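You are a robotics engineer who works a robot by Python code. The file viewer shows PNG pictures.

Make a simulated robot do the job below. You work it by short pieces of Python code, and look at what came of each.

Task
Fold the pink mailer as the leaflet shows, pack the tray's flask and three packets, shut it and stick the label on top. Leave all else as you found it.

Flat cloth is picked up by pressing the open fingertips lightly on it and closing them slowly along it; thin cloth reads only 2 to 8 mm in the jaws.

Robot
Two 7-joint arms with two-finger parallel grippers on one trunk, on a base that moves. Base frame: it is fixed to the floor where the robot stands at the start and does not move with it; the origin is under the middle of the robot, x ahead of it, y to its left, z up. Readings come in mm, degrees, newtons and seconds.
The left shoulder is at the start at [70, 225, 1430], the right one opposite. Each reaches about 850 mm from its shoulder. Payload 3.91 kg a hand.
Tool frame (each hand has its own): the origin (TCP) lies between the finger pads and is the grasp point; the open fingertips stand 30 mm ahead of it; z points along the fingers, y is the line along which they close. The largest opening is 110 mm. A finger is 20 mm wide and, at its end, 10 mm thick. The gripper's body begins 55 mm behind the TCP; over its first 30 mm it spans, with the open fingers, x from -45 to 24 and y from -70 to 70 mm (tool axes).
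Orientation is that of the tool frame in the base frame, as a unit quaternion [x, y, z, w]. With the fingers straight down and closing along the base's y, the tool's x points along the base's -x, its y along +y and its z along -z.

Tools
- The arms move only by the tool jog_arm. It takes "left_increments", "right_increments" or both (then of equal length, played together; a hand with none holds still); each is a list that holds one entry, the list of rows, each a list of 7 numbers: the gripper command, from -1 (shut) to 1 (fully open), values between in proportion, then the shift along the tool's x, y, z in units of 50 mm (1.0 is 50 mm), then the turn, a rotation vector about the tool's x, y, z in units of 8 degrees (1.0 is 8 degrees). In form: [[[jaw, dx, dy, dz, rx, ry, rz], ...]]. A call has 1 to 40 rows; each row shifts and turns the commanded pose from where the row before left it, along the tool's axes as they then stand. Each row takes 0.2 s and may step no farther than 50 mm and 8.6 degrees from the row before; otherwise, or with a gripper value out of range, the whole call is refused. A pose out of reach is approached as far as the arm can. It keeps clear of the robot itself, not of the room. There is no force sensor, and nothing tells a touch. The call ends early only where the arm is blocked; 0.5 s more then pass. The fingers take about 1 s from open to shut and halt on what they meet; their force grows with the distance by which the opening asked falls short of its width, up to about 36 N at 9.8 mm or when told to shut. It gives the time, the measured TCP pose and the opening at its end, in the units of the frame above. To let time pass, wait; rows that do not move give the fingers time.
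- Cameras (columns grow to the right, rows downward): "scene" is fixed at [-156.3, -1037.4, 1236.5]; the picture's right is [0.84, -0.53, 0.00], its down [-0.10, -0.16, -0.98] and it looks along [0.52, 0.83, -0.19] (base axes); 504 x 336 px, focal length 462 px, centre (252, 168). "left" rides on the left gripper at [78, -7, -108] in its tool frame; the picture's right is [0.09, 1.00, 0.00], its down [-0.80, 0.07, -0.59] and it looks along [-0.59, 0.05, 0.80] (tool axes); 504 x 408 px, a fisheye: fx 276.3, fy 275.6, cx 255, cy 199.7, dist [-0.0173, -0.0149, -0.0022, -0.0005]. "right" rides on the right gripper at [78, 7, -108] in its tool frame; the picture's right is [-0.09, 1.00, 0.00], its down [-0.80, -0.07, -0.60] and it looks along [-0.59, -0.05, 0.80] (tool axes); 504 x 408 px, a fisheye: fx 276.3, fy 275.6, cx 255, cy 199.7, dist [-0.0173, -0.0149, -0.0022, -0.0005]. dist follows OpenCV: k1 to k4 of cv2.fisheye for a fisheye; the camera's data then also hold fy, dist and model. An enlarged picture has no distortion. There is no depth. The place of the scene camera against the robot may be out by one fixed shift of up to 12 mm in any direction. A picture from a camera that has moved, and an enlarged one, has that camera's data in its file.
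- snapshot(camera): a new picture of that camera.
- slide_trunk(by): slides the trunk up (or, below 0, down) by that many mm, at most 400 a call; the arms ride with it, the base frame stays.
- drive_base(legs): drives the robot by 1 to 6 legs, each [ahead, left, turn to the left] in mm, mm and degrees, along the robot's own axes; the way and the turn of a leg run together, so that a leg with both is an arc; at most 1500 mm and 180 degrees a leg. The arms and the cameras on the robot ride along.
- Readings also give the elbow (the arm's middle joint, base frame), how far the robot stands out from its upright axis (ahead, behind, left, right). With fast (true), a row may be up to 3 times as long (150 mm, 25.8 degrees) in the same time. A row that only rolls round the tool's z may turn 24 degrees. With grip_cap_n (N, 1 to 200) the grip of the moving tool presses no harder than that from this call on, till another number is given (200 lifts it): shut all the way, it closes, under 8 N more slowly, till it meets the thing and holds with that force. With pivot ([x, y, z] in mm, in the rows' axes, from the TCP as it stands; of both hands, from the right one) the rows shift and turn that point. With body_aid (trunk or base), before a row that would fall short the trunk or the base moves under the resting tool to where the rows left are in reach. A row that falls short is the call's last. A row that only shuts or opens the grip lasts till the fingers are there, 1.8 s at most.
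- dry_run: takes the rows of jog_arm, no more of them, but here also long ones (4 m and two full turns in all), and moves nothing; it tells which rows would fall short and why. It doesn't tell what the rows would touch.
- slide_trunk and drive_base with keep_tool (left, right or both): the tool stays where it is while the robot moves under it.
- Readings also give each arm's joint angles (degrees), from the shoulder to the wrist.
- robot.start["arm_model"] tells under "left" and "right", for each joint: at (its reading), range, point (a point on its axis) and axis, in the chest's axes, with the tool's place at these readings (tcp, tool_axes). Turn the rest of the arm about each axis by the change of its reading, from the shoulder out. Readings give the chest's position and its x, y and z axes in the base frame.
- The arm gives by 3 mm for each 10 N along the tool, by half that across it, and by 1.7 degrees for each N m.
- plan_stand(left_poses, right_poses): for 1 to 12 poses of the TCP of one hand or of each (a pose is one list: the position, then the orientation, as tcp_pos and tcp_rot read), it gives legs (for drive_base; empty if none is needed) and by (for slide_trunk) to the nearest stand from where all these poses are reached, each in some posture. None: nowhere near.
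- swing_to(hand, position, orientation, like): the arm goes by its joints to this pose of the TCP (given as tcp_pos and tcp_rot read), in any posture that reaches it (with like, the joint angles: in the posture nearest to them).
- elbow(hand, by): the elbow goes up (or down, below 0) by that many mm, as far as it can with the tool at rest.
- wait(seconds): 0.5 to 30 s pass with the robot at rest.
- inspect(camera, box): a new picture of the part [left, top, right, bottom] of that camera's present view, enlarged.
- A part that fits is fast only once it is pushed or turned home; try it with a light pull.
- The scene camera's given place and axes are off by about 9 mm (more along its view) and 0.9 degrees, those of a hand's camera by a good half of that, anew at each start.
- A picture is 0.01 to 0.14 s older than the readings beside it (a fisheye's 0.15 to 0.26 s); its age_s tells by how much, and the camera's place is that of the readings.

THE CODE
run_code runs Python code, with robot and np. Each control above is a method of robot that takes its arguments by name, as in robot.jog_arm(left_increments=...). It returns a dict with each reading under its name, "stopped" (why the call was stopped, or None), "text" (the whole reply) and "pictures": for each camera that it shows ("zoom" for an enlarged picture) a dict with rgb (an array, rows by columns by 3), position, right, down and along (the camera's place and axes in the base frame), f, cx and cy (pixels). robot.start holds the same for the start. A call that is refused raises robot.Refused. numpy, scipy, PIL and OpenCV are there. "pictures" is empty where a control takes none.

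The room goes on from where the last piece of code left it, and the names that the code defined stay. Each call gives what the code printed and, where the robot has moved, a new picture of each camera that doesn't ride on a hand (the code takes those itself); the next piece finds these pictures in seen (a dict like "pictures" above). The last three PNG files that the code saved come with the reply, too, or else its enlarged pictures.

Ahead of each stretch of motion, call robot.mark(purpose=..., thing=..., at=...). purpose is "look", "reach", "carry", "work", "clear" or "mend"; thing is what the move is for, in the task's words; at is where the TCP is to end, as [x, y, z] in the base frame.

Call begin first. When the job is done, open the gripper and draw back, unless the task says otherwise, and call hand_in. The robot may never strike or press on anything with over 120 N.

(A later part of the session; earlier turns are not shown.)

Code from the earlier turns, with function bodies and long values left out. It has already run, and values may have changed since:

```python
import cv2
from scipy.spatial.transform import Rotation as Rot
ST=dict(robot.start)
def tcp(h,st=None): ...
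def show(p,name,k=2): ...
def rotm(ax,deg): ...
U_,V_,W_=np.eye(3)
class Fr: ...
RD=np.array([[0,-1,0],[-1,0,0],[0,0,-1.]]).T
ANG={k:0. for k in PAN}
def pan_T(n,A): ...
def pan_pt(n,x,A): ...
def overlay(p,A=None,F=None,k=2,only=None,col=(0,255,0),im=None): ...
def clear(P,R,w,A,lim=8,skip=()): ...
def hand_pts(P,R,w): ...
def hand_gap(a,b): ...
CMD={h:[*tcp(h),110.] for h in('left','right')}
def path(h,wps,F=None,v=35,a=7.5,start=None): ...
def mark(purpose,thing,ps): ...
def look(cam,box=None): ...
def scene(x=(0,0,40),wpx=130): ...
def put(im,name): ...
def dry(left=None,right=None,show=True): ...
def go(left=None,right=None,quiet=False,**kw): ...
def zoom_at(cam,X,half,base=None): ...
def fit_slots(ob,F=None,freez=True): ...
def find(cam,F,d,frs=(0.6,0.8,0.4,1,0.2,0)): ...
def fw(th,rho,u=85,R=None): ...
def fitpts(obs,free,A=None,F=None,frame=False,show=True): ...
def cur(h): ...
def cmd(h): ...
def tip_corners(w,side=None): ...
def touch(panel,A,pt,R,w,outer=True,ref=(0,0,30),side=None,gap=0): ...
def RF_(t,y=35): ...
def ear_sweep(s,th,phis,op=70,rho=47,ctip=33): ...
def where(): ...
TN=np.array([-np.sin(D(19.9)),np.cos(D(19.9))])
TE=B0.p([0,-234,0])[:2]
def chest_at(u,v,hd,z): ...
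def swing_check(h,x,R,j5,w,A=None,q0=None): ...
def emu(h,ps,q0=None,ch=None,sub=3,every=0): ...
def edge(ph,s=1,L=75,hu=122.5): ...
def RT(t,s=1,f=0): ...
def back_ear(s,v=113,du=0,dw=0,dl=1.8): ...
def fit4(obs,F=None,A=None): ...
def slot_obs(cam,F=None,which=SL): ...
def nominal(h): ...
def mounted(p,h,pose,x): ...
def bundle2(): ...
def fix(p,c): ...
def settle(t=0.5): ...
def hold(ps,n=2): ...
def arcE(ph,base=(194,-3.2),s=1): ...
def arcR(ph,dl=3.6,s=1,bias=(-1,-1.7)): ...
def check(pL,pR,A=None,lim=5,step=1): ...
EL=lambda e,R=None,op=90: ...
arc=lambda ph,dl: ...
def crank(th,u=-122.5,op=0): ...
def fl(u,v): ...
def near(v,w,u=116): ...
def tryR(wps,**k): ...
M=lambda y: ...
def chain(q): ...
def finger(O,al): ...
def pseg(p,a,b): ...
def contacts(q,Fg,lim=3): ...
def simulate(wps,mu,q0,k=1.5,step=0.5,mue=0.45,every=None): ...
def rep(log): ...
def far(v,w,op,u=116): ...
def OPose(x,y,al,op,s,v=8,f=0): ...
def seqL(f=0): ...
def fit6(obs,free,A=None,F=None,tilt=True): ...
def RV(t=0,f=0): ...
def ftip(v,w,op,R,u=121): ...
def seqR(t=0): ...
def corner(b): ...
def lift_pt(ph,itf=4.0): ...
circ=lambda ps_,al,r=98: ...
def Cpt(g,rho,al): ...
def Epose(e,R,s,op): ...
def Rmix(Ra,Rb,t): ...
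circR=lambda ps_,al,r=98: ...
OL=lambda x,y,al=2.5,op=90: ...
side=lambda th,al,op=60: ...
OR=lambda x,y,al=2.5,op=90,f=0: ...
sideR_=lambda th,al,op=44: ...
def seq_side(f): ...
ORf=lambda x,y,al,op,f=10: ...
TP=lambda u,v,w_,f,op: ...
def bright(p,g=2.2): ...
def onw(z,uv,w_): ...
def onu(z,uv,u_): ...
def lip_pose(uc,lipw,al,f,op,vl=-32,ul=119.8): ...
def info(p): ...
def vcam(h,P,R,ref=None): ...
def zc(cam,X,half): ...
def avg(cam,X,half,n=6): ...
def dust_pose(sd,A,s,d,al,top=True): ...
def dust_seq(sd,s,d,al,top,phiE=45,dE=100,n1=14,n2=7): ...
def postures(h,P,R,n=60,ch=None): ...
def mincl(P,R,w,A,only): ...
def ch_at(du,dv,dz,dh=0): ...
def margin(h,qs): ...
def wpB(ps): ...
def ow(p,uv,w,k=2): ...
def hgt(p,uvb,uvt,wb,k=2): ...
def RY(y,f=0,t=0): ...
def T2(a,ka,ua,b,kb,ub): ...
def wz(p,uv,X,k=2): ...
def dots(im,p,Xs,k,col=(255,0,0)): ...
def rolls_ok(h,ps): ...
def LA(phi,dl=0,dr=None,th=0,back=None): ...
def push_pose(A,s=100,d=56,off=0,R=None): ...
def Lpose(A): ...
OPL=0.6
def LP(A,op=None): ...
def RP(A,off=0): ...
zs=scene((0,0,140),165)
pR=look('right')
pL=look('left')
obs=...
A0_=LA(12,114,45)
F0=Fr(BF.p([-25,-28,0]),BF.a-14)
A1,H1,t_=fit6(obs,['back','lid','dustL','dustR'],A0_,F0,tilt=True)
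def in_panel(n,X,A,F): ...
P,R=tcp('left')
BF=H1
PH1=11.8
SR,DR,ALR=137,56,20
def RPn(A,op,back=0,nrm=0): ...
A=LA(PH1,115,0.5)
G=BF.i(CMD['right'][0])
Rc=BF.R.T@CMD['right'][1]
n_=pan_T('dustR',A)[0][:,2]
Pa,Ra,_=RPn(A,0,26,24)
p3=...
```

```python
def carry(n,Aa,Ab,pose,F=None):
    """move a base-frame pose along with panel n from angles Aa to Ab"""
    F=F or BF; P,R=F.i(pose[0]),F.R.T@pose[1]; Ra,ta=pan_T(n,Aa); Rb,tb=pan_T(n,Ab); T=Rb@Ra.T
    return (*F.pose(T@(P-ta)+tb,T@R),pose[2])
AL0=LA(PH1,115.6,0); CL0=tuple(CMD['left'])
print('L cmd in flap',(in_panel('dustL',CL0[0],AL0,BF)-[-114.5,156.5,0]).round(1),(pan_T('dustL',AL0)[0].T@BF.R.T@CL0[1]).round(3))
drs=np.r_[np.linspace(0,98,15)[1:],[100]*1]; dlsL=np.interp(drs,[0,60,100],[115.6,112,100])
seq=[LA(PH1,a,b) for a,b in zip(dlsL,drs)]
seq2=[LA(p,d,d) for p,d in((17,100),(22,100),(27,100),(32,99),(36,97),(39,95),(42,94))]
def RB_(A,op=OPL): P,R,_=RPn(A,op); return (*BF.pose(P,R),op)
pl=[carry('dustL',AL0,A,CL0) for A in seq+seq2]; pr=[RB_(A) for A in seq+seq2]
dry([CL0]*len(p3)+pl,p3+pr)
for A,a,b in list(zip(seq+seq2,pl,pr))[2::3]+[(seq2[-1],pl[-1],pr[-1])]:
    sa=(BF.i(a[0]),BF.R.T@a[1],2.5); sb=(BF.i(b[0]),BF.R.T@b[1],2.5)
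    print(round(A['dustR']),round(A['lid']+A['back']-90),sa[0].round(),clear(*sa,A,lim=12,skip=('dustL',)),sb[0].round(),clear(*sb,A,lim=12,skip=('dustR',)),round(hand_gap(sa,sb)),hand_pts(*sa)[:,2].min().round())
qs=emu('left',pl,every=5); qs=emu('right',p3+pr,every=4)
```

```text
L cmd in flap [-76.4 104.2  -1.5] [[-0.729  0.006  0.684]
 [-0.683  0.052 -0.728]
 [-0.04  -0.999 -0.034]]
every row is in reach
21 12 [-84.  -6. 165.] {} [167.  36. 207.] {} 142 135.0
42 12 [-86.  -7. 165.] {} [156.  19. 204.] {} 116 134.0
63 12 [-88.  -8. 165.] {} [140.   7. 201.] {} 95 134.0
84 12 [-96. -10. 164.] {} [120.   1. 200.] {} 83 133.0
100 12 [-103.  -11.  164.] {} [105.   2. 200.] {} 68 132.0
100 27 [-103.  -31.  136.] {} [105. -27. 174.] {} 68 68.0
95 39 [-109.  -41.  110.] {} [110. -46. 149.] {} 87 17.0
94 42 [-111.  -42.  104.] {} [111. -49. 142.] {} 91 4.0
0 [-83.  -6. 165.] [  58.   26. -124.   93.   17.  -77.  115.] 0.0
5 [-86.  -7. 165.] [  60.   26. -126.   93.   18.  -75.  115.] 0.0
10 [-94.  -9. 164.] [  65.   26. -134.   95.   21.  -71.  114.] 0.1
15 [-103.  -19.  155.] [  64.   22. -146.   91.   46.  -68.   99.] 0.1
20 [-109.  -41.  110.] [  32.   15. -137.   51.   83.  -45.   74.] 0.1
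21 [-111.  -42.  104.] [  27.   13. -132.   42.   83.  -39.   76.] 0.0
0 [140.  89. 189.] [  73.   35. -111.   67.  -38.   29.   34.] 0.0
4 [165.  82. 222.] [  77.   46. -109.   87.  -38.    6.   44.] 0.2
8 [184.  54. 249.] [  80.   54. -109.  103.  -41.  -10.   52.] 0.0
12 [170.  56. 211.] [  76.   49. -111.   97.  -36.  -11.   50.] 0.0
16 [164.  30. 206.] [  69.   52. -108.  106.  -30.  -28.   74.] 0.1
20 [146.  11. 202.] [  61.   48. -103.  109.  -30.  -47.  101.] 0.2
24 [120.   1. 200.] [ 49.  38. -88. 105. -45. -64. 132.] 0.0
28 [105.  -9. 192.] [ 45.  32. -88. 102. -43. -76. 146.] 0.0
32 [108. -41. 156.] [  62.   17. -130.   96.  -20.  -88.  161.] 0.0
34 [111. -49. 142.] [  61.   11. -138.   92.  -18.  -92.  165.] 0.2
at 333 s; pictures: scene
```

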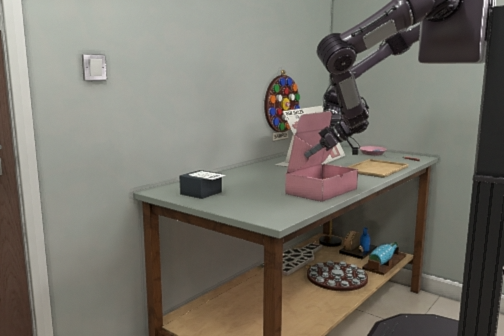

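```python
mark('mend','right dust flap',p3)
go(None,hold(p3[:10],2))
A=LA(PH1,115.6,0.5)
pR=look('right'); put(overlay(pR,A,only=['sideR','back','lid','dustR','tuck']),'r.png')
zs=scene((0,0,140),165); put(overlay(zs,A,only=['sideL','front','back','lid','dustR','dustL','tuck']),'s.png')
```

```text
left tcp [-80.1  -4.  167.3] err [2.7 1.3 2.1] [ 0.  -1.6  0.2] w 2.1 q [58.4, 26.7, -122.6, 94.0, 17.7, -76.5, 115.1]
right tcp [181.4  51.  236.9] err [ 0.7  1.4 -2.1] [-0.3  0.1  0.2] w 28.3 q [80.2, 53.4, -111.0, 103.0, -39.1, -10.0, 51.9]
clock 336.1 chest z 1435.1 base [1200.2, -131.4, 116.6]
at 336 s; pictures: scene, r.png, s.png
```

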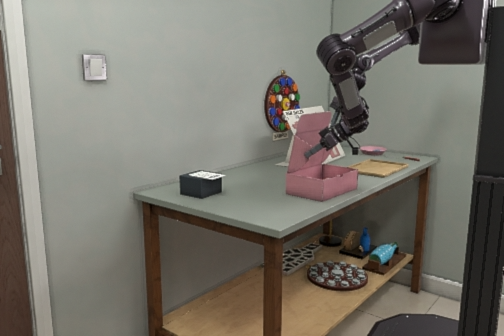

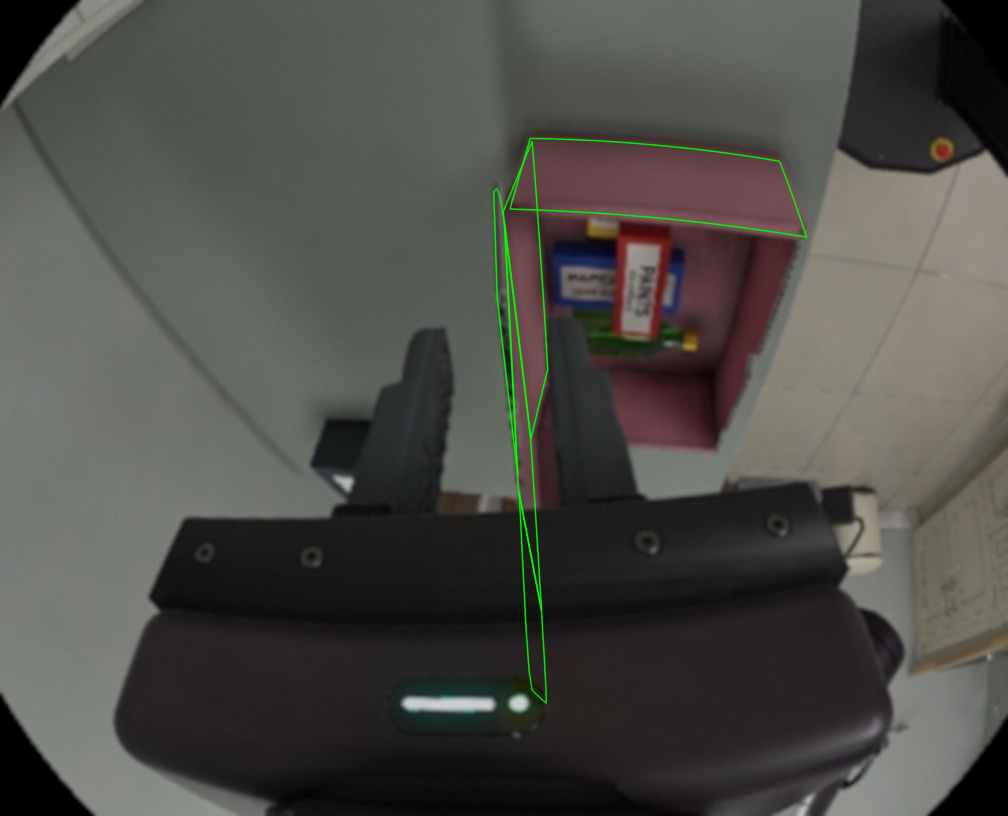

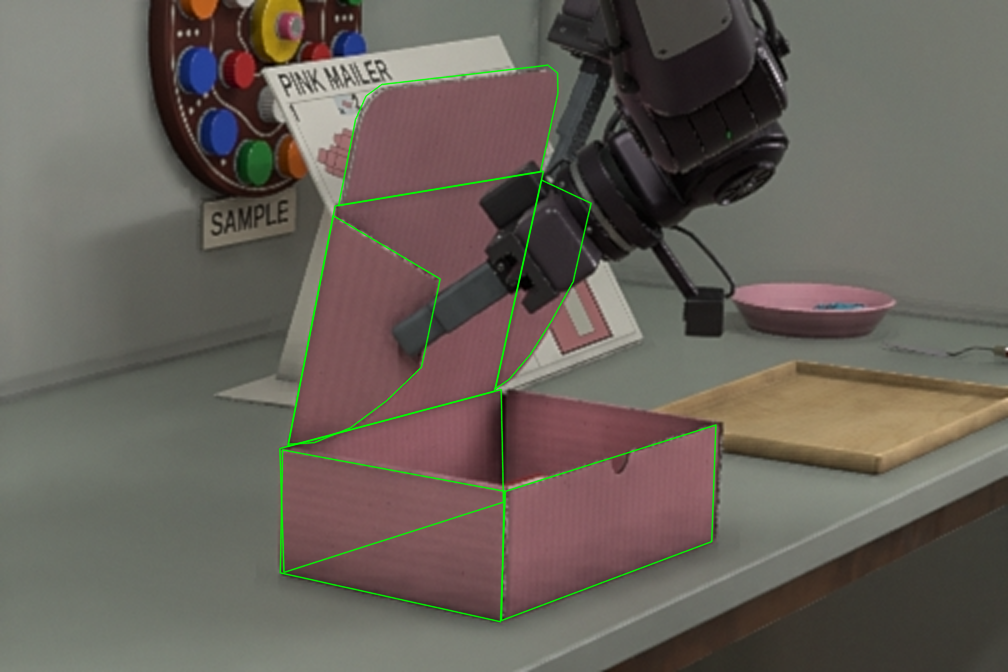

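```python
A=LA(PH1,115.6,0.5)
p4=path('right',[(*RPn(A,16,0,0),10)])+[RB_(A,1.0)]*2
mark('reach','right dust flap',p4)
go(None,p4,quiet=True); print(ST['right_grip_width'])
n1=len(seq); prA=[RB_(A_,1.0) for A_ in seq]; plA=pl[:n1]
mark('work','right dust flap',prA)
go(hold(plA,2),hold(prA,2))
A=seq[-1]
pL=look('left'); pR=look('right')
put(overlay(pL,A,only=['sideL','innerL','front','back','lid','dustL','dustR','tuck']),'l.png'); put(overlay(pR,A,only=['sideR','innerR','back','lid','dustR','dustL','tuck']),'r.png')
zs=scene((0,0,140),165); put(overlay(zs,A,only=['sideL','front','back','lid','dustR','dustL','tuck']),'s.png')
```

```text
2.1
left tcp [-102.5  -11.   164.6] err [0.1 0.2 0.7] [ 0.3 -1.2  0.1] w 2.1 q [71.4, 25.0, -143.8, 97.2, 24.8, -66.9, 114.9]
right tcp [104.9   3.1 198.8] err [ 0.1  1.1 -1.4] [-0.1  0.2  0.3] w 2.1 q [39.5, 30.7, -74.3, 99.8, -57.5, -72.9, 148.2]
clock 341.5 chest z 1436.2 base [1200.2, -131.4, 116.6]
at 342 s; pictures: scene, l.png, r.png, s.png
```

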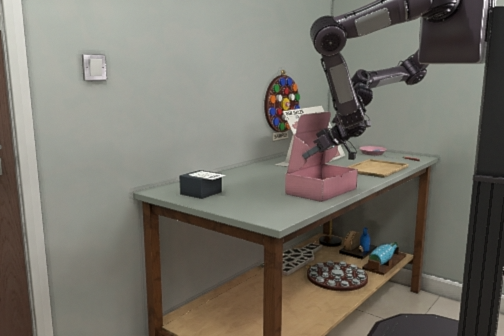

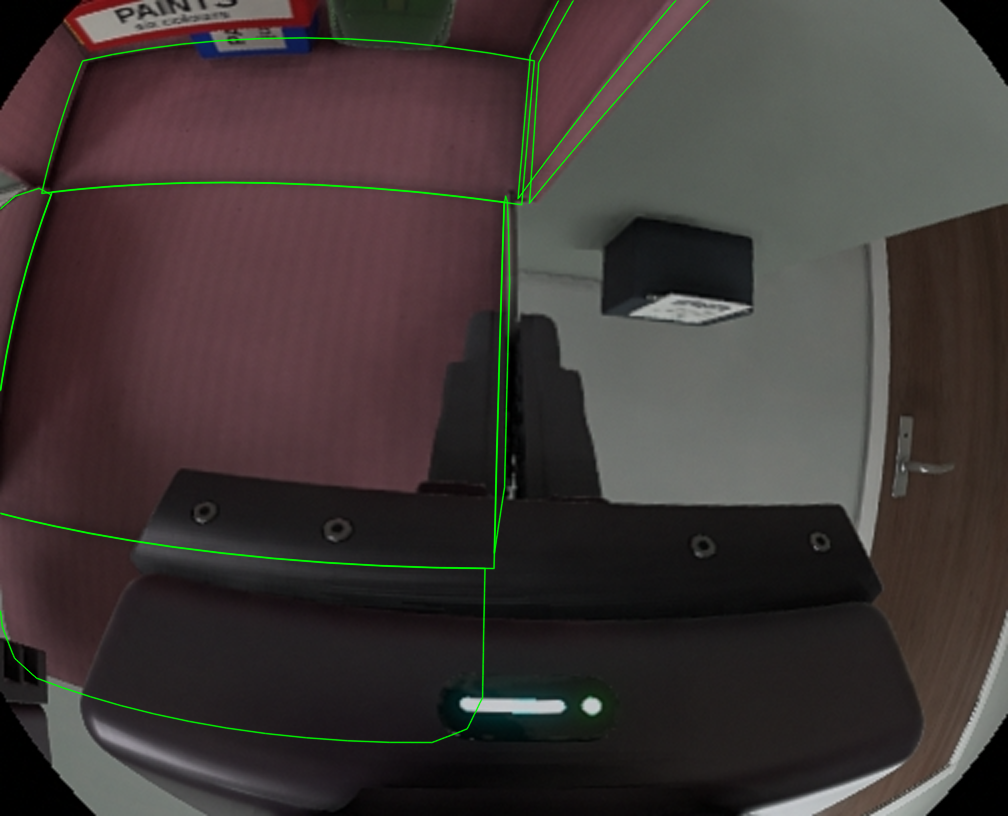

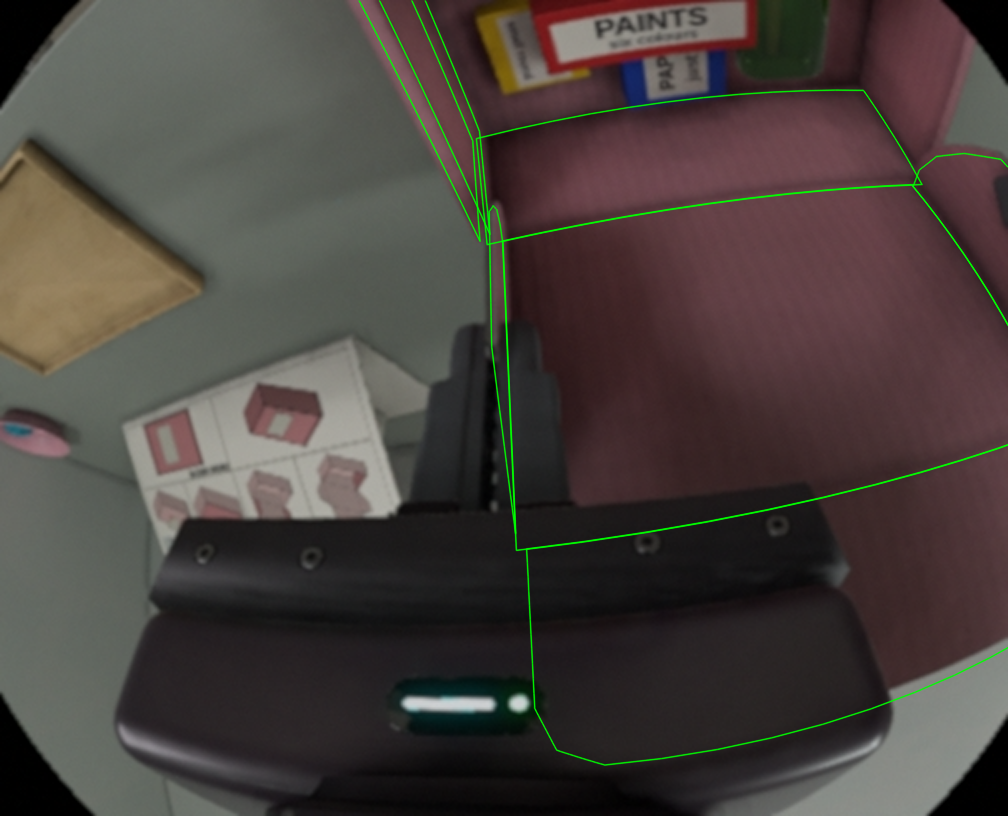

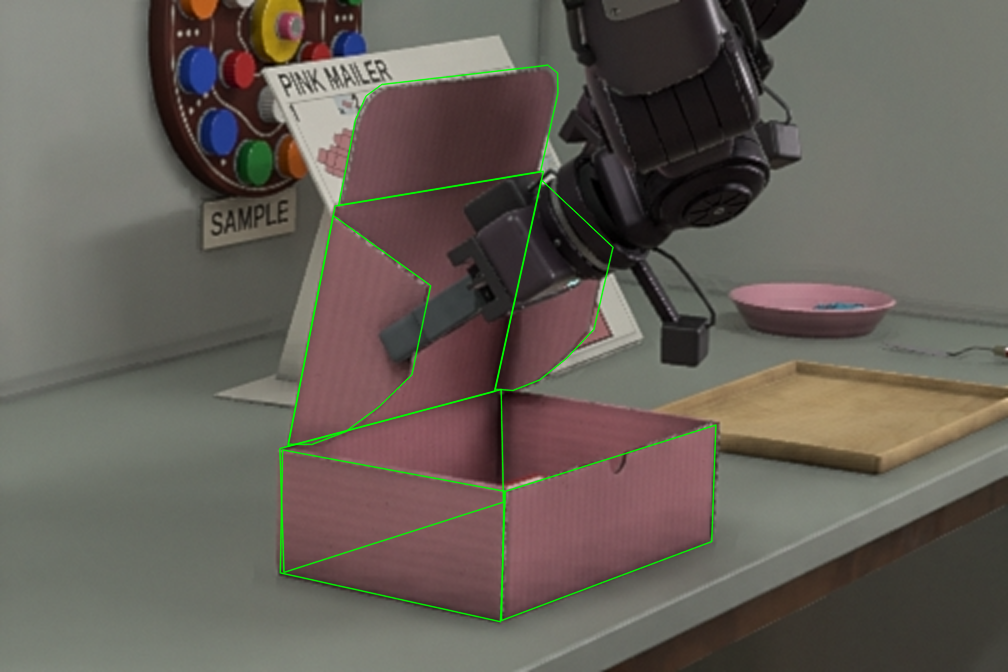

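```python
seq2=[LA(p,d,d) for p,d in((17,100),(22,100),(27,100),(32,99),(36,97),(39,95),(42,93))]
pl2=[carry('dustL',AL0,A_,CL0) for A_ in seq2]; pr2=[RB_(A_,1.0) for A_ in seq2]
mark('work','lid of the pink mailer',pr2)
go(hold(pl2,2),hold(pr2,2))
A=seq2[-1]
pL=look('left'); pR=look('right')
put(overlay(pL,A,only=['sideL','innerL','front','back','lid','dustL','dustR','tuck']),'l.png'); put(overlay(pR,A,only=['sideR','innerR','front','back','lid','dustR','dustL','tuck']),'r.png')
zs=scene((0,0,110),150); put(overlay(zs,A,only=['sideL','front','back','lid','dustR','dustL','tuck']),'s.png')
```

```text
left tcp [-111.1  -41.6  104.4] err [0.9 0.8 0.7] [ 0.3 -1.1 -0.8] w 2.0 q [28.3, 13.7, -134.4, 43.6, 84.3, -39.6, 76.1]
right tcp [111.5 -48.  141.5] err [-0.1  1.2 -0.3] [0.1 0.2 0.2] w 2.1 q [62.4, 10.6, -140.7, 92.7, -8.9, -91.7, 157.1]
clock 343.4 chest z 1439.1 base [1200.3, -131.4, 116.5]
at 343 s; pictures: scene, l.png, r.png, s.png
```

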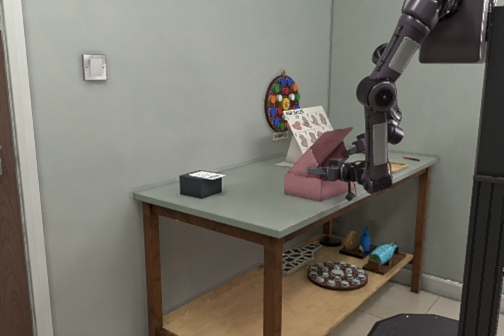

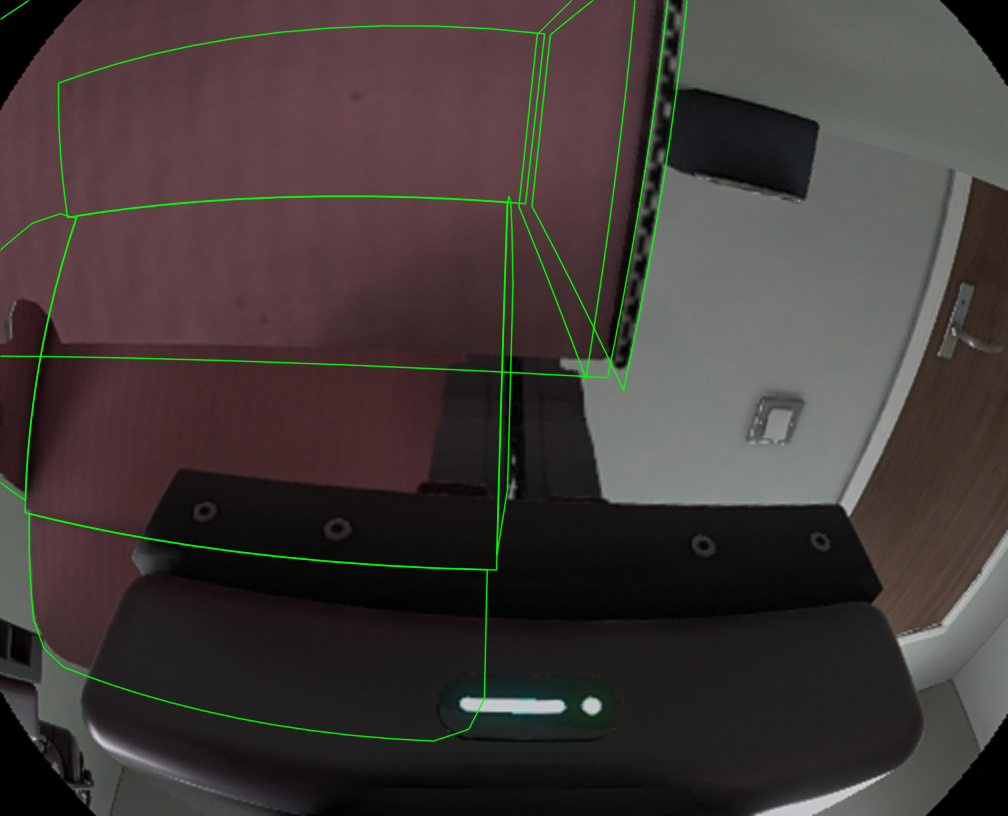

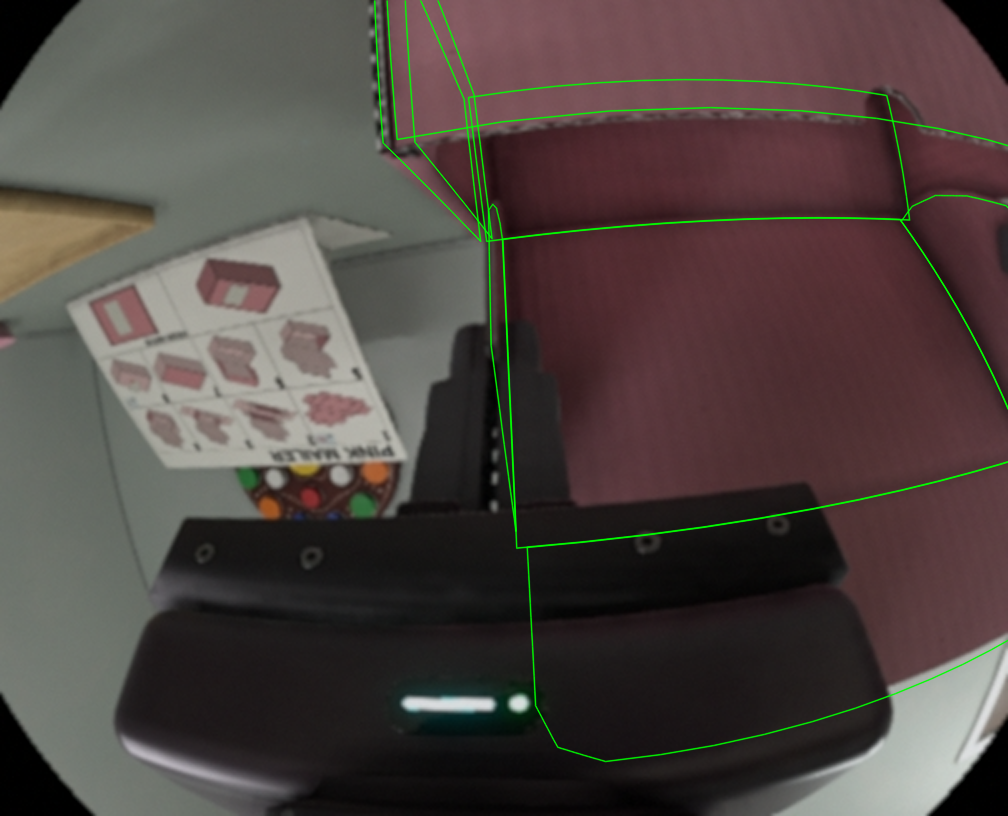

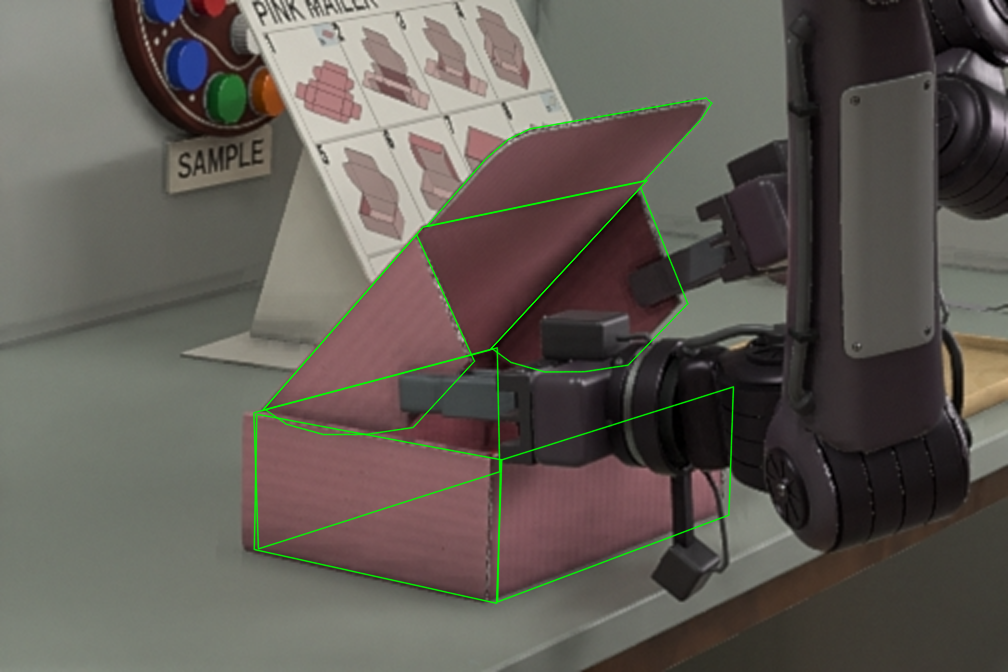

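```python
zr=zc('right',BF.p([116,20,78]),40); put(cv2.resize(bright(zr,2.2),None,fx=2,fy=2,interpolation=cv2.INTER_CUBIC),'r.png')
zs=scene((0,0,110),150); show(zs,'s.png',2)
zs2=scene((-115,30,85),50); show(zs2,'s2.png',2)
```

```text
at 343 s; pictures: r.png, s.png, s2.png
```

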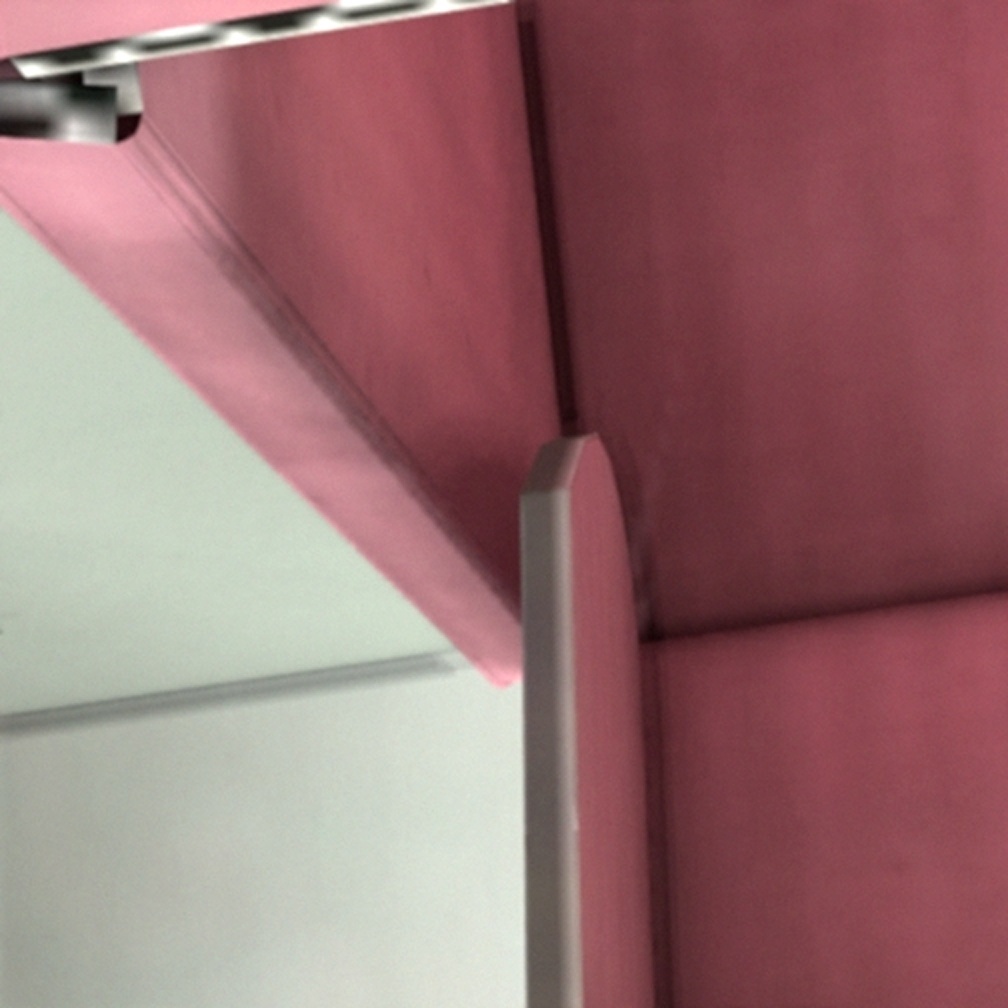

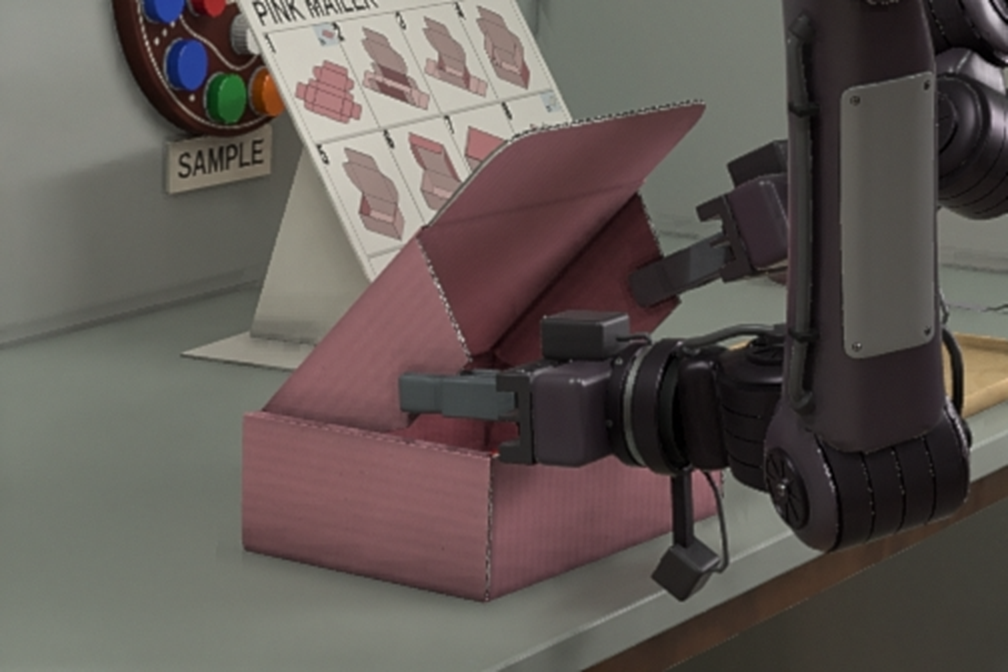

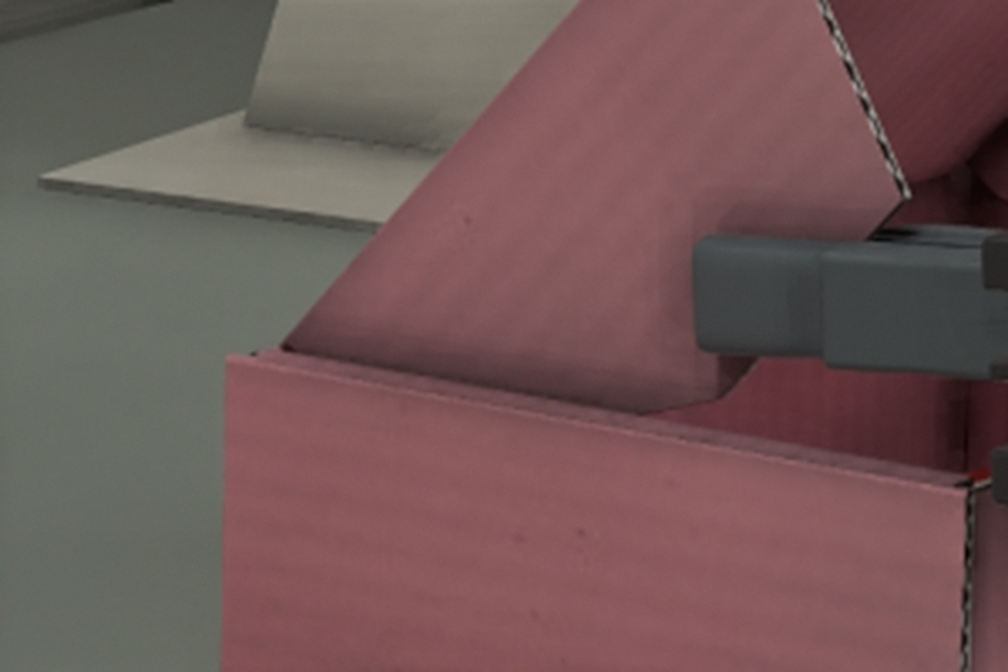

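```python
obs=[(zs,2,'sideL',(-125,80),(245,549)),(zs,2,'sideL',(-125,-80),(486,600)),(zs,2,'sideL',(-202.5,-80),(489,457)),(zs,2,'sideL',(-202.5,80),(245,412)),
(zs,2,'lid',(-114.5,311),(421,228)),(zs,2,'dustL',(-184.5,282),(470,360)),(zs,2,'dustR',(184.5,282),(680,298)),(zs,2,'dustR',(114.5,305),(639,193)),
(pR,2,'sideR',(202.5,-80),(383,152)),(pL,2,'sideL',(-202.5,-80),(622,368)),(pR,2,'front',(0,-155.5),(893,123))]
A1,H1,t_=fit6(obs,['back','lid'],LA(42,93,93,0,90),BF,tilt=True)
print(H1.a-BF.a,BF.i(H1.o))
print('hinge new in old',BF.i(H1.p(pan_pt('lid',[0,156.5],A1))).round(1),'old',pan_pt('lid',[0,156.5],seq2[-1]).round(1),'crease',BF.i(H1.p(pan_pt('lid',[0,311],A1))).round(1),pan_pt('lid',[0,311],seq2[-1]).round(1))
```

```text
{'back': 89.2, 'lid': 43.0} [ 0.1  7.   0.1 -0.2] res [1.3 0.6 1.1 1.  0.9 0.7 3.8 3.7 1.8 1.5 1.3]
0.12008349495957304 [0.08536337 7.03038969 0.        ]
hinge new in old [-0.1 87.1 77.5] old [ 0.  84.  77.3] crease [ 1.00e-01 -1.67e+01  1.92e+02] [  0.  -19.4 192.2]
at 343 s; pictures: none, as the robot has not moved
```

```python
BF=H1; BK=89.2; PH2=42.2; AL0=LA(PH2,93,93); CL0=tuple(CMD['left']); ANG.update(AL0)
def RS(beta,lean=0): return rotm(U_,beta)@RY(90,lean)
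def tuck_pose(A,u,r,beta,op,off=0,lean=0):
    R=RS(beta,lean); Rt,tt=pan_T('tuck',A); n=-Rt[:,2]
    C=pan_pt('tuck',[u,311+r,-1.25-off],A)
    sy=-np.sign(R[:,1]@V_)
    cs=[np.array([0,sy*(op/2+t),30]) for t in(0,9)]
    c=min(cs,key=lambda c:(R@c)@n)
    Cc=C if c is cs[0] else C
    # keep the pad edge on the same material point; lift by the outer edge's excess
    P=C-R@cs[0]; P=P+n*max(0,(R@(cs[0]-c))@n)
    return P,R,op
def rear_gap(A,P,R,op):
    sy=np.sign(R[:,1]@V_); Rl,tl=pan_T('lid',A)
    X=[((P+R@np.array([0,sy*(op/2+t),30]))-tl)@Rl for t in(0,9)]
    return np.round([-max(x[2] for x in X)-1.25,311-X[0][1]],1)
UT=-10
for th,op in((0,100),(20,100),(40,100),(60,100),(75,90),(90,72),(100,60),(112,48),(112,46)):
    A=LA(PH2,90,88,th); P,R,_=tuck_pose(A,UT,44,10,op)
    print(th,op,P.round(),rear_gap(A,P,R,op),clear(P,R,op,A,lim=6),round(hand_gap((BF.i(CL0[0]),BF.R.T@CL0[1],2.5),(P,R,op))))
G=BF.i(CMD['right'][0]); Rc=BF.R.T@CMD['right'][1]
A=LA(PH2,93,88); Pt,Rt_,_=tuck_pose(A,UT,44,10,100,off=12)
p0=[(*BF.pose(G+[2,0,0],Rc),20)]
p1=path('right',[(G+[3,0,0]-36*Rc[:,2],Rc,22,18)],start=p0[-1])
p2=path('right',[(G+[52,-32,62],Rmix(Rc,Rt_,0.3),40,30),([165,-50,262],Rmix(Rc,Rt_,0.62),70,30),([100,-15,296],Rmix(Rc,Rt_,0.87),90,32),(Pt+[18,2,14],Rt_,100,34),(Pt,Rt_,100,22)],start=p1[-1],a=8.2)
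check(None,p0+p1+p2,A,lim=14)
ths=np.r_[0,np.linspace(8,112,14)]; ops=np.interp(ths,[0,55,75,90,100,112],[100,100,88,70,59,49])
p3=[(*BF.pose(*tuck_pose(LA(PH2,90,88,t),UT,44,10,o)[:2]),o) for t,o in zip(ths,ops)]
dry(None,p0+p1+p2+p3)
```

```text
0 100 [-10.  -3. 269.] [92.2  9.3] {'tuck/tip+1': -0.6} 104
20 100 [-10. -15. 257.] [74.7  9.6] {'tuck/tip+1': 0.4} 91
40 100 [-10. -23. 240.] [58.2 17. ] {'tuck/tip+1': 0.5} 75
60 100 [-10. -23. 222.] [45.9 30.2] {'tuck/tip+1': 0.0} 59
75 90 [-10. -24. 210.] [32.7 35.4] {'tuck/tip+1': 0.2} 52
90 72 [-10. -27. 199.] [15.7 37.1] {'tuck/tip+1': 0.3} 50
100 60 [-10. -27. 193.] [ 6.  38.4] {'tuck/tip+1': 0.4} 51
112 48 [-10. -26. 187.] [-1.9 40.9] {'lid/tip-1': -1.1, 'tuck/tip+1': 0.4} 55
112 46 [-10. -27. 186.] [-3.6 39.8] {'lid/tip-1': -2.8, 'tuck/tip+1': 0.4} 55
0 r [113. -56. 142.] 20 low 92 {'dustR/tip+1': 10.3, 'dustR/tip-1': 5.0, 'dustR/fin-1': 9.9} gap 96
1 r [114. -72. 150.] 21 low 100 {'dustR/tip+1': 10.7, 'dustR/tip-1': 6.0} gap 97
2 r [114. -88. 159.] 22 low 109 {} gap 98
3 r [126. -88. 170.] 26 low 127 {} gap 119
4 r [139. -88. 181.] 31 low 146 {} gap 141
5 r [151. -88. 192.] 36 low 162 {} gap 163
6 r [163. -88. 204.] 40 low 170 {} gap 184
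7 r [164. -81. 215.] 46 low 179 {} gap 185
8 r [164. -73. 227.] 52 low 189 {} gap 187
9 r [164. -65. 239.] 58 low 198 {} gap 190
10 r [165. -58. 250.] 64 low 208 {} gap 194
11 r [165. -50. 262.] 70 low 218 {} gap 199
12 r [149. -41. 270.] 75 low 226 {'tuck/tip+1': 2.4} gap 191
13 r [132. -32. 279.] 80 low 234 {'tuck/tip+1': -0.5} gap 185
14 r [116. -24. 287.] 85 low 243 {'tuck/tip+1': 2.7} gap 180
15 r [100. -15. 296.] 90 low 252 {'tuck/tip+1': 11.9} gap 178
16 r [ 69.  -7. 294.] 93 low 251 {} gap 160
17 r [ 39.   0. 293.] 97 low 251 {} gap 146
18 r [  8.   8. 291.] 100 low 251 {} gap 135
19 r [ -1.   7. 284.] 100 low 244 {} gap 124
20 r [-10.   6. 277.] 100 low 237 {'tuck/tip+1': 11.2} gap 114
right hand would fall short: row 8, 9, 10, 11 (row 8: joint 3, 7 at its end (1 is at the shoulder); short by 14.0 mm and 7.0 degrees; another posture of the arm reaches the last pose; with body_aid the robot looks for a place from which the rows are in reach)
at 343 s; pictures: scene
```

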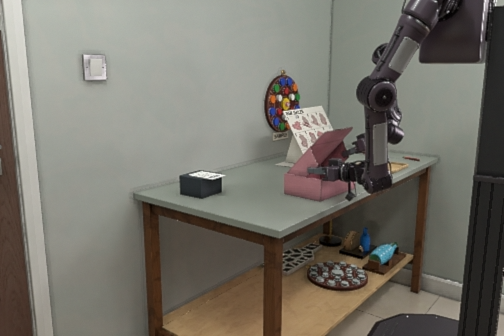

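```python
qs=emu('right',p0+p1+p2+p3,every=2)
def ori(f,yaw,lean=0):   # roll about the hand's own axis by yaw, then outward lean, then forward tilt
    return rotm(U_,f)@rotm(V_,lean)@rotm(W_,yaw)@RD
print(np.degrees(Rot.from_matrix(ori(62.2,-3).T@Rc).magnitude()), np.degrees(Rot.from_matrix(ori(10,90,20).T@RS(10,20)).magnitude()))
```

```text
0 [113. -56. 142.] [  62.   11. -140.   92.   -9.  -91.  157.] 0.0
2 [114. -88. 159.] [  62.   11. -140.   98.   -9.  -97.  156.] 0.0
4 [139. -88. 181.] [  72.   16. -145.  110.  -15.  -89.  152.] 0.0
6 [163. -88. 204.] [  82.   14. -146.  118.  -44.  -79.  171.] 2.6
8 [164. -73. 227.] [  76.   44. -140.  124.   15.  -66.   80.] 0.1
10 [165. -58. 250.] [  71.   54. -116.  126.  -26.  -58.   89.] 0.1
12 [149. -41. 270.] [  75.   47. -106.  123.  -54.  -46.   99.] 0.0
14 [116. -24. 287.] [  79.   37. -102.  114.  -67.  -33.   99.] 0.0
16 [ 69.  -7. 294.] [  82.   24. -100.  102.  -74.  -24.   93.] 0.0
18 [  8.   8. 291.] [  83.    9. -100.   84.  -77.  -16.   84.] 0.0
20 [-10.   6. 277.] [  81.    6. -101.   79.  -75.  -16.   83.] 0.0
22 [-10.  -8. 265.] [  80.    5. -102.   81.  -75.  -18.   85.] 0.0
24 [-10. -17. 254.] [  79.    5. -103.   81.  -74.  -19.   86.] 0.0
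26 [-10. -23. 240.] [  77.    5. -104.   81.  -72.  -20.   86.] 0.0
28 [-10. -24. 225.] [  76.    4. -105.   79.  -71.  -21.   85.] 0.0
30 [-10. -25. 212.] [  75.    4. -106.   78.  -69.  -21.   84.] 0.0
32 [-10. -28. 200.] [  74.    3. -107.   77.  -67.  -22.   83.] 0.0
34 [-10. -27. 190.] [  73.    3. -108.   75.  -66.  -22.   82.] 0.0
35 [-10. -25. 187.] [  72.    3. -108.   74.  -66.  -22.   82.] 0.0
1.160955095632983 4.989491311937597e-15
at 343 s; pictures: none, as the robot has not moved
```

```python
def build(mids,lean,beta=10,UT=-10):
    A=LA(PH2,93,88); Pt,Rt_,_=tuck_pose(A,UT,44,beta,100,off=12,lean=lean)
    w=[(G+[3,0,0]-36*Rc[:,2],Rc,22,18)]+mids+[(Pt+[22,2,16],Rt_,100,36),(Pt,Rt_,100,28)]
    p1=path('right',w,start=p0[-1],a=8.2)
    p3=[(*BF.pose(*tuck_pose(LA(PH2,90,88,t),UT,44,beta,o,lean=lean)[:2]),o) for t,o in zip(ths,ops)]
    return p1,p3
def mcl(ps,A,only=('tuck','lid','dustR')): return min(mincl(BF.i(P),BF.R.T@R,w,A,only) for P,R,w in ps)
for lean in(0,15):
  for m1 in((45,0,20),(50,10,25),(40,10,15),(55,20,25),(40,0,0)):
    mids=[([175,-80,205],ori(*m1),36,30),([185,-45,275],ori(22,55,22),66,30),([105,-10,305],ori(12,82,(lean+15)/2),90,34)]
    p1,p3=build(mids,lean)
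    ok=dry(None,p0+p1+p3,False)
    print(lean,m1,len(p1),ok,mcl(p1[2:-1],LA(PH2,93,88)))
```

```text
right hand would fall short: row 5, 6, 7 (row 5: joint 3, 7 at its end (1 is at the shoulder); short by 10.0 mm and 4.0 degrees; another posture of the arm reaches the last pose; with body_aid the robot looks for a place from which the rows are in reach)
0 (45, 0, 20) 21 False (16.9, 'tuck/tip+1')
right hand would fall short: row 5, 6, 7, 11 (row 5: joint 3, 7 at its end (1 is at the shoulder); short by 16.0 mm and 6.0 degrees; another posture of the arm reaches the last pose; with body_aid the robot looks for a place from which the rows are in reach)
0 (50, 10, 25) 20 False (16.9, 'tuck/tip+1')
right hand would fall short: row 6, 7, 8, 9, 10, 11, 12, 13 (row 6: joint 3, 7 at its end (1 is at the shoulder); short by 20.0 mm and 7.0 degrees; another posture of the arm reaches the last pose; with body_aid the robot looks for a place from which the rows are in reach)
0 (40, 10, 15) 20 False (16.9, 'tuck/tip+1')
right hand would fall short: row 5, 6, 7, 8, 9, 10, 11, 12, 13 (row 5: joint 3, 7 at its end (1 is at the shoulder); short by 7.0 mm and 3.0 degrees; another posture of the arm reaches the last pose; with body_aid the robot looks for a place from which the rows are in reach)
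0 (55, 20, 25) 20 False (16.9, 'tuck/tip+1')
0 (40, 0, 0) 21 True (16.9, 'tuck/tip+1')
right hand would fall short: row 5, 6, 7 (row 5: joint 3, 7 at its end (1 is at the shoulder); short by 10.0 mm and 4.0 degrees; another posture of the arm reaches the last pose; with body_aid the robot looks for a place from which the rows are in reach)
15 (45, 0, 20) 21 False (17.6, 'tuck/tip+1')
right hand would fall short: row 5, 6, 7, 11 (row 5: joint 3, 7 at its end (1 is at the shoulder); short by 16.0 mm and 6.0 degrees; another posture of the arm reaches the last pose; with body_aid the robot looks for a place from which the rows are in reach)
15 (50, 10, 25) 20 False (17.6, 'tuck/tip+1')
right hand would fall short: row 6, 7, 8, 9, 10, 11, 12, 13 (row 6: joint 3, 7 at its end (1 is at the shoulder); short by 20.0 mm and 7.0 degrees; another posture of the arm reaches the last pose; with body_aid the robot looks for a place from which the rows are in reach)
15 (40, 10, 15) 20 False (17.6, 'tuck/tip+1')
right hand would fall short: row 5, 6, 7, 8, 9, 10, 11, 12, 13 (row 5: joint 3, 7 at its end (1 is at the shoulder); short by 7.0 mm and 3.0 degrees; another posture of the arm reaches the last pose; with body_aid the robot looks for a place from which the rows are in reach)
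15 (55, 20, 25) 20 False (17.6, 'tuck/tip+1')
15 (40, 0, 0) 21 True (17.6, 'tuck/tip+1')
at 343 s; pictures: scene
```

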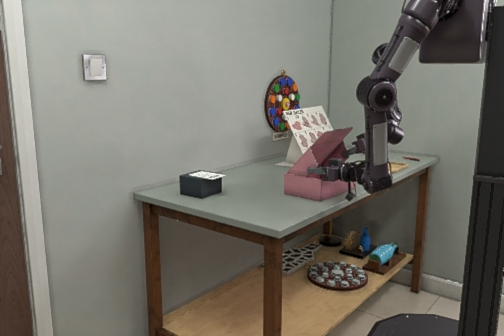

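```python
def closing(pose,lean):
    A0=LA(PH2,90,88,112); out=[carry('lid',A0,LA(p,90,88,112),pose) for p in np.linspace(PH2,69,6)[1:]]
    return out
for lean in(0,12):
  for m1,m2 in(((42,22,0),(22,60,15)),((40,10,0),(22,55,18)),((45,35,-5),(24,65,12))):
    mids=[([172,-78,205],ori(*m1),36,30),([180,-45,275],ori(*m2),66,30),([105,-10,303],ori(12,85,(lean+10)/2),90,34)]
    p1,p3=build(mids,lean); p4=closing(p3[-1],lean)
    p5=path('right',[([-10,-40,108],RS(0,lean),50)],start=p4[-1])
    ok=dry(None,p0+p1+p3[::3]+p4+p5,False)
    qs=np.array(emu('right',p0+p1+p3+p4+p5))
    print(lean,m1,len(p1),ok,mcl(p1[2:-1],LA(PH2,93,88)),margin('right',qs))
```

```text
0 (42, 22, 0) 20 True (13.9, 'tuck/tip+1') [59.  1.  1. 17. 28. 18. 15.]
0 (40, 10, 0) 20 True (14.2, 'tuck/tip+1') [59.  1.  1. 16. 27. 18. 15.]
0 (45, 35, -5) 20 True (14.0, 'tuck/tip+1') [74. 10.  7. 17. 17. 18. 15.]
12 (42, 22, 0) 20 True (14.1, 'tuck/tip+1') [59. 12.  1. 17. 45. 18. 15.]
12 (40, 10, 0) 20 True (14.7, 'tuck/tip+1') [59. 12.  1. 16. 44. 18. 15.]
12 (45, 35, -5) 20 True (14.5, 'tuck/tip+1') [75. 23.  7. 17. 30. 18. 15.]
at 343 s; pictures: scene
```

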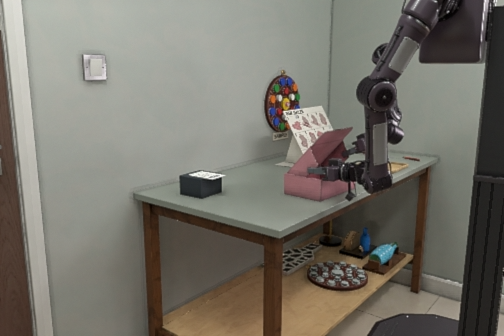

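```python
mids=[([172,-78,205],ori(45,35,-5),36,30),([180,-45,275],ori(24,65,12),66,30),([105,-10,303],ori(12,85,5),90,34)]
p1,p3=build(mids,0)
mark('clear','right dust flap',p1[:2]); go(None,p0+p1[:2],quiet=True)
mark('reach','tuck flap',p1); go(None,hold(p1[2:],2))
A=LA(PH2,93,88)
pR=look('right'); put(overlay(pR,A,only=['sideL','sideR','front','lid','dustL','tuck']),'r.png')
zs=scene((0,0,130),165); put(overlay(zs,A,only=['sideL','front','back','lid','dustR','dustL','tuck']),'s.png')
```

```text
left tcp [-110.3  -50.3  104.8] err [ 1.8 -1.   1.1] [ 0.4 -0.2 -0.6] w 2.3 q [27.7, 13.1, -134.3, 42.4, 84.4, -39.8, 75.6]
right tcp [-12.    6.  276.2] err [-2.  -0.3 -0.6] [-0.2  0.2 -0. ] w 100.1 q [90.4, 3.5, -113.4, 83.1, -66.7, -6.8, 90.3]
clock 349.4 chest z 1438.4 base [1200.2, -131.4, 116.6]
at 349 s; pictures: scene, r.png, s.png
```

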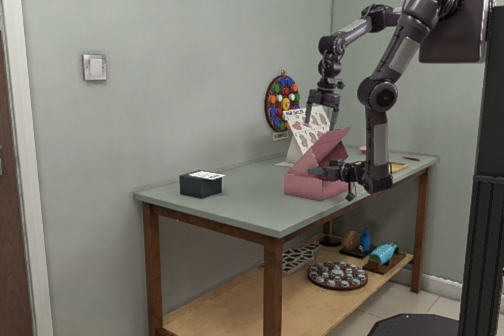

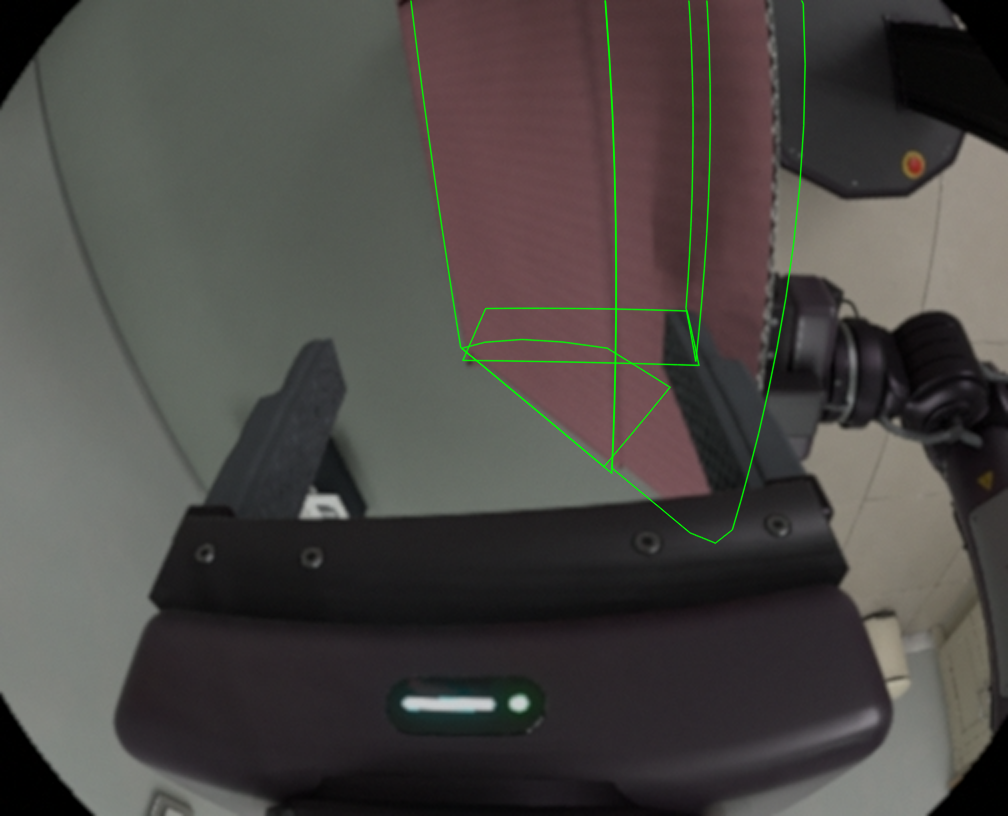

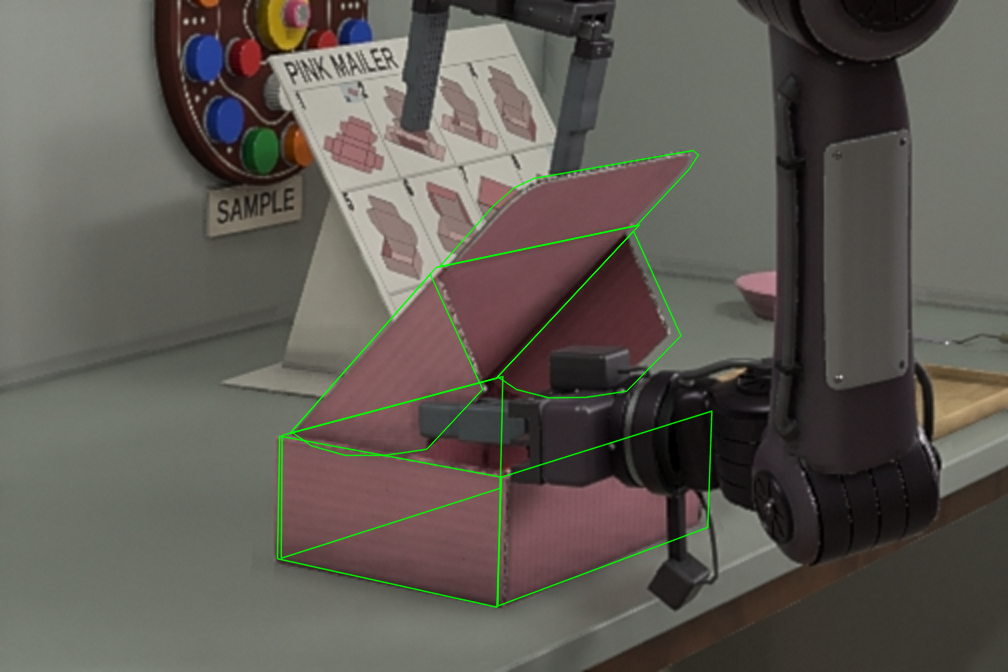

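```python
zs=scene((0,0,120),150); show(zs,'s.png',2)
pR=look('right'); put(cv2.resize(bright(pR,1.6),None,fx=2,fy=2,interpolation=cv2.INTER_CUBIC),'r.png')
pL=look('left'); put(cv2.resize(bright(pL,1.6),None,fx=2,fy=2,interpolation=cv2.INTER_CUBIC),'l.png')
```

```text
at 349 s; pictures: s.png, r.png, l.png
```

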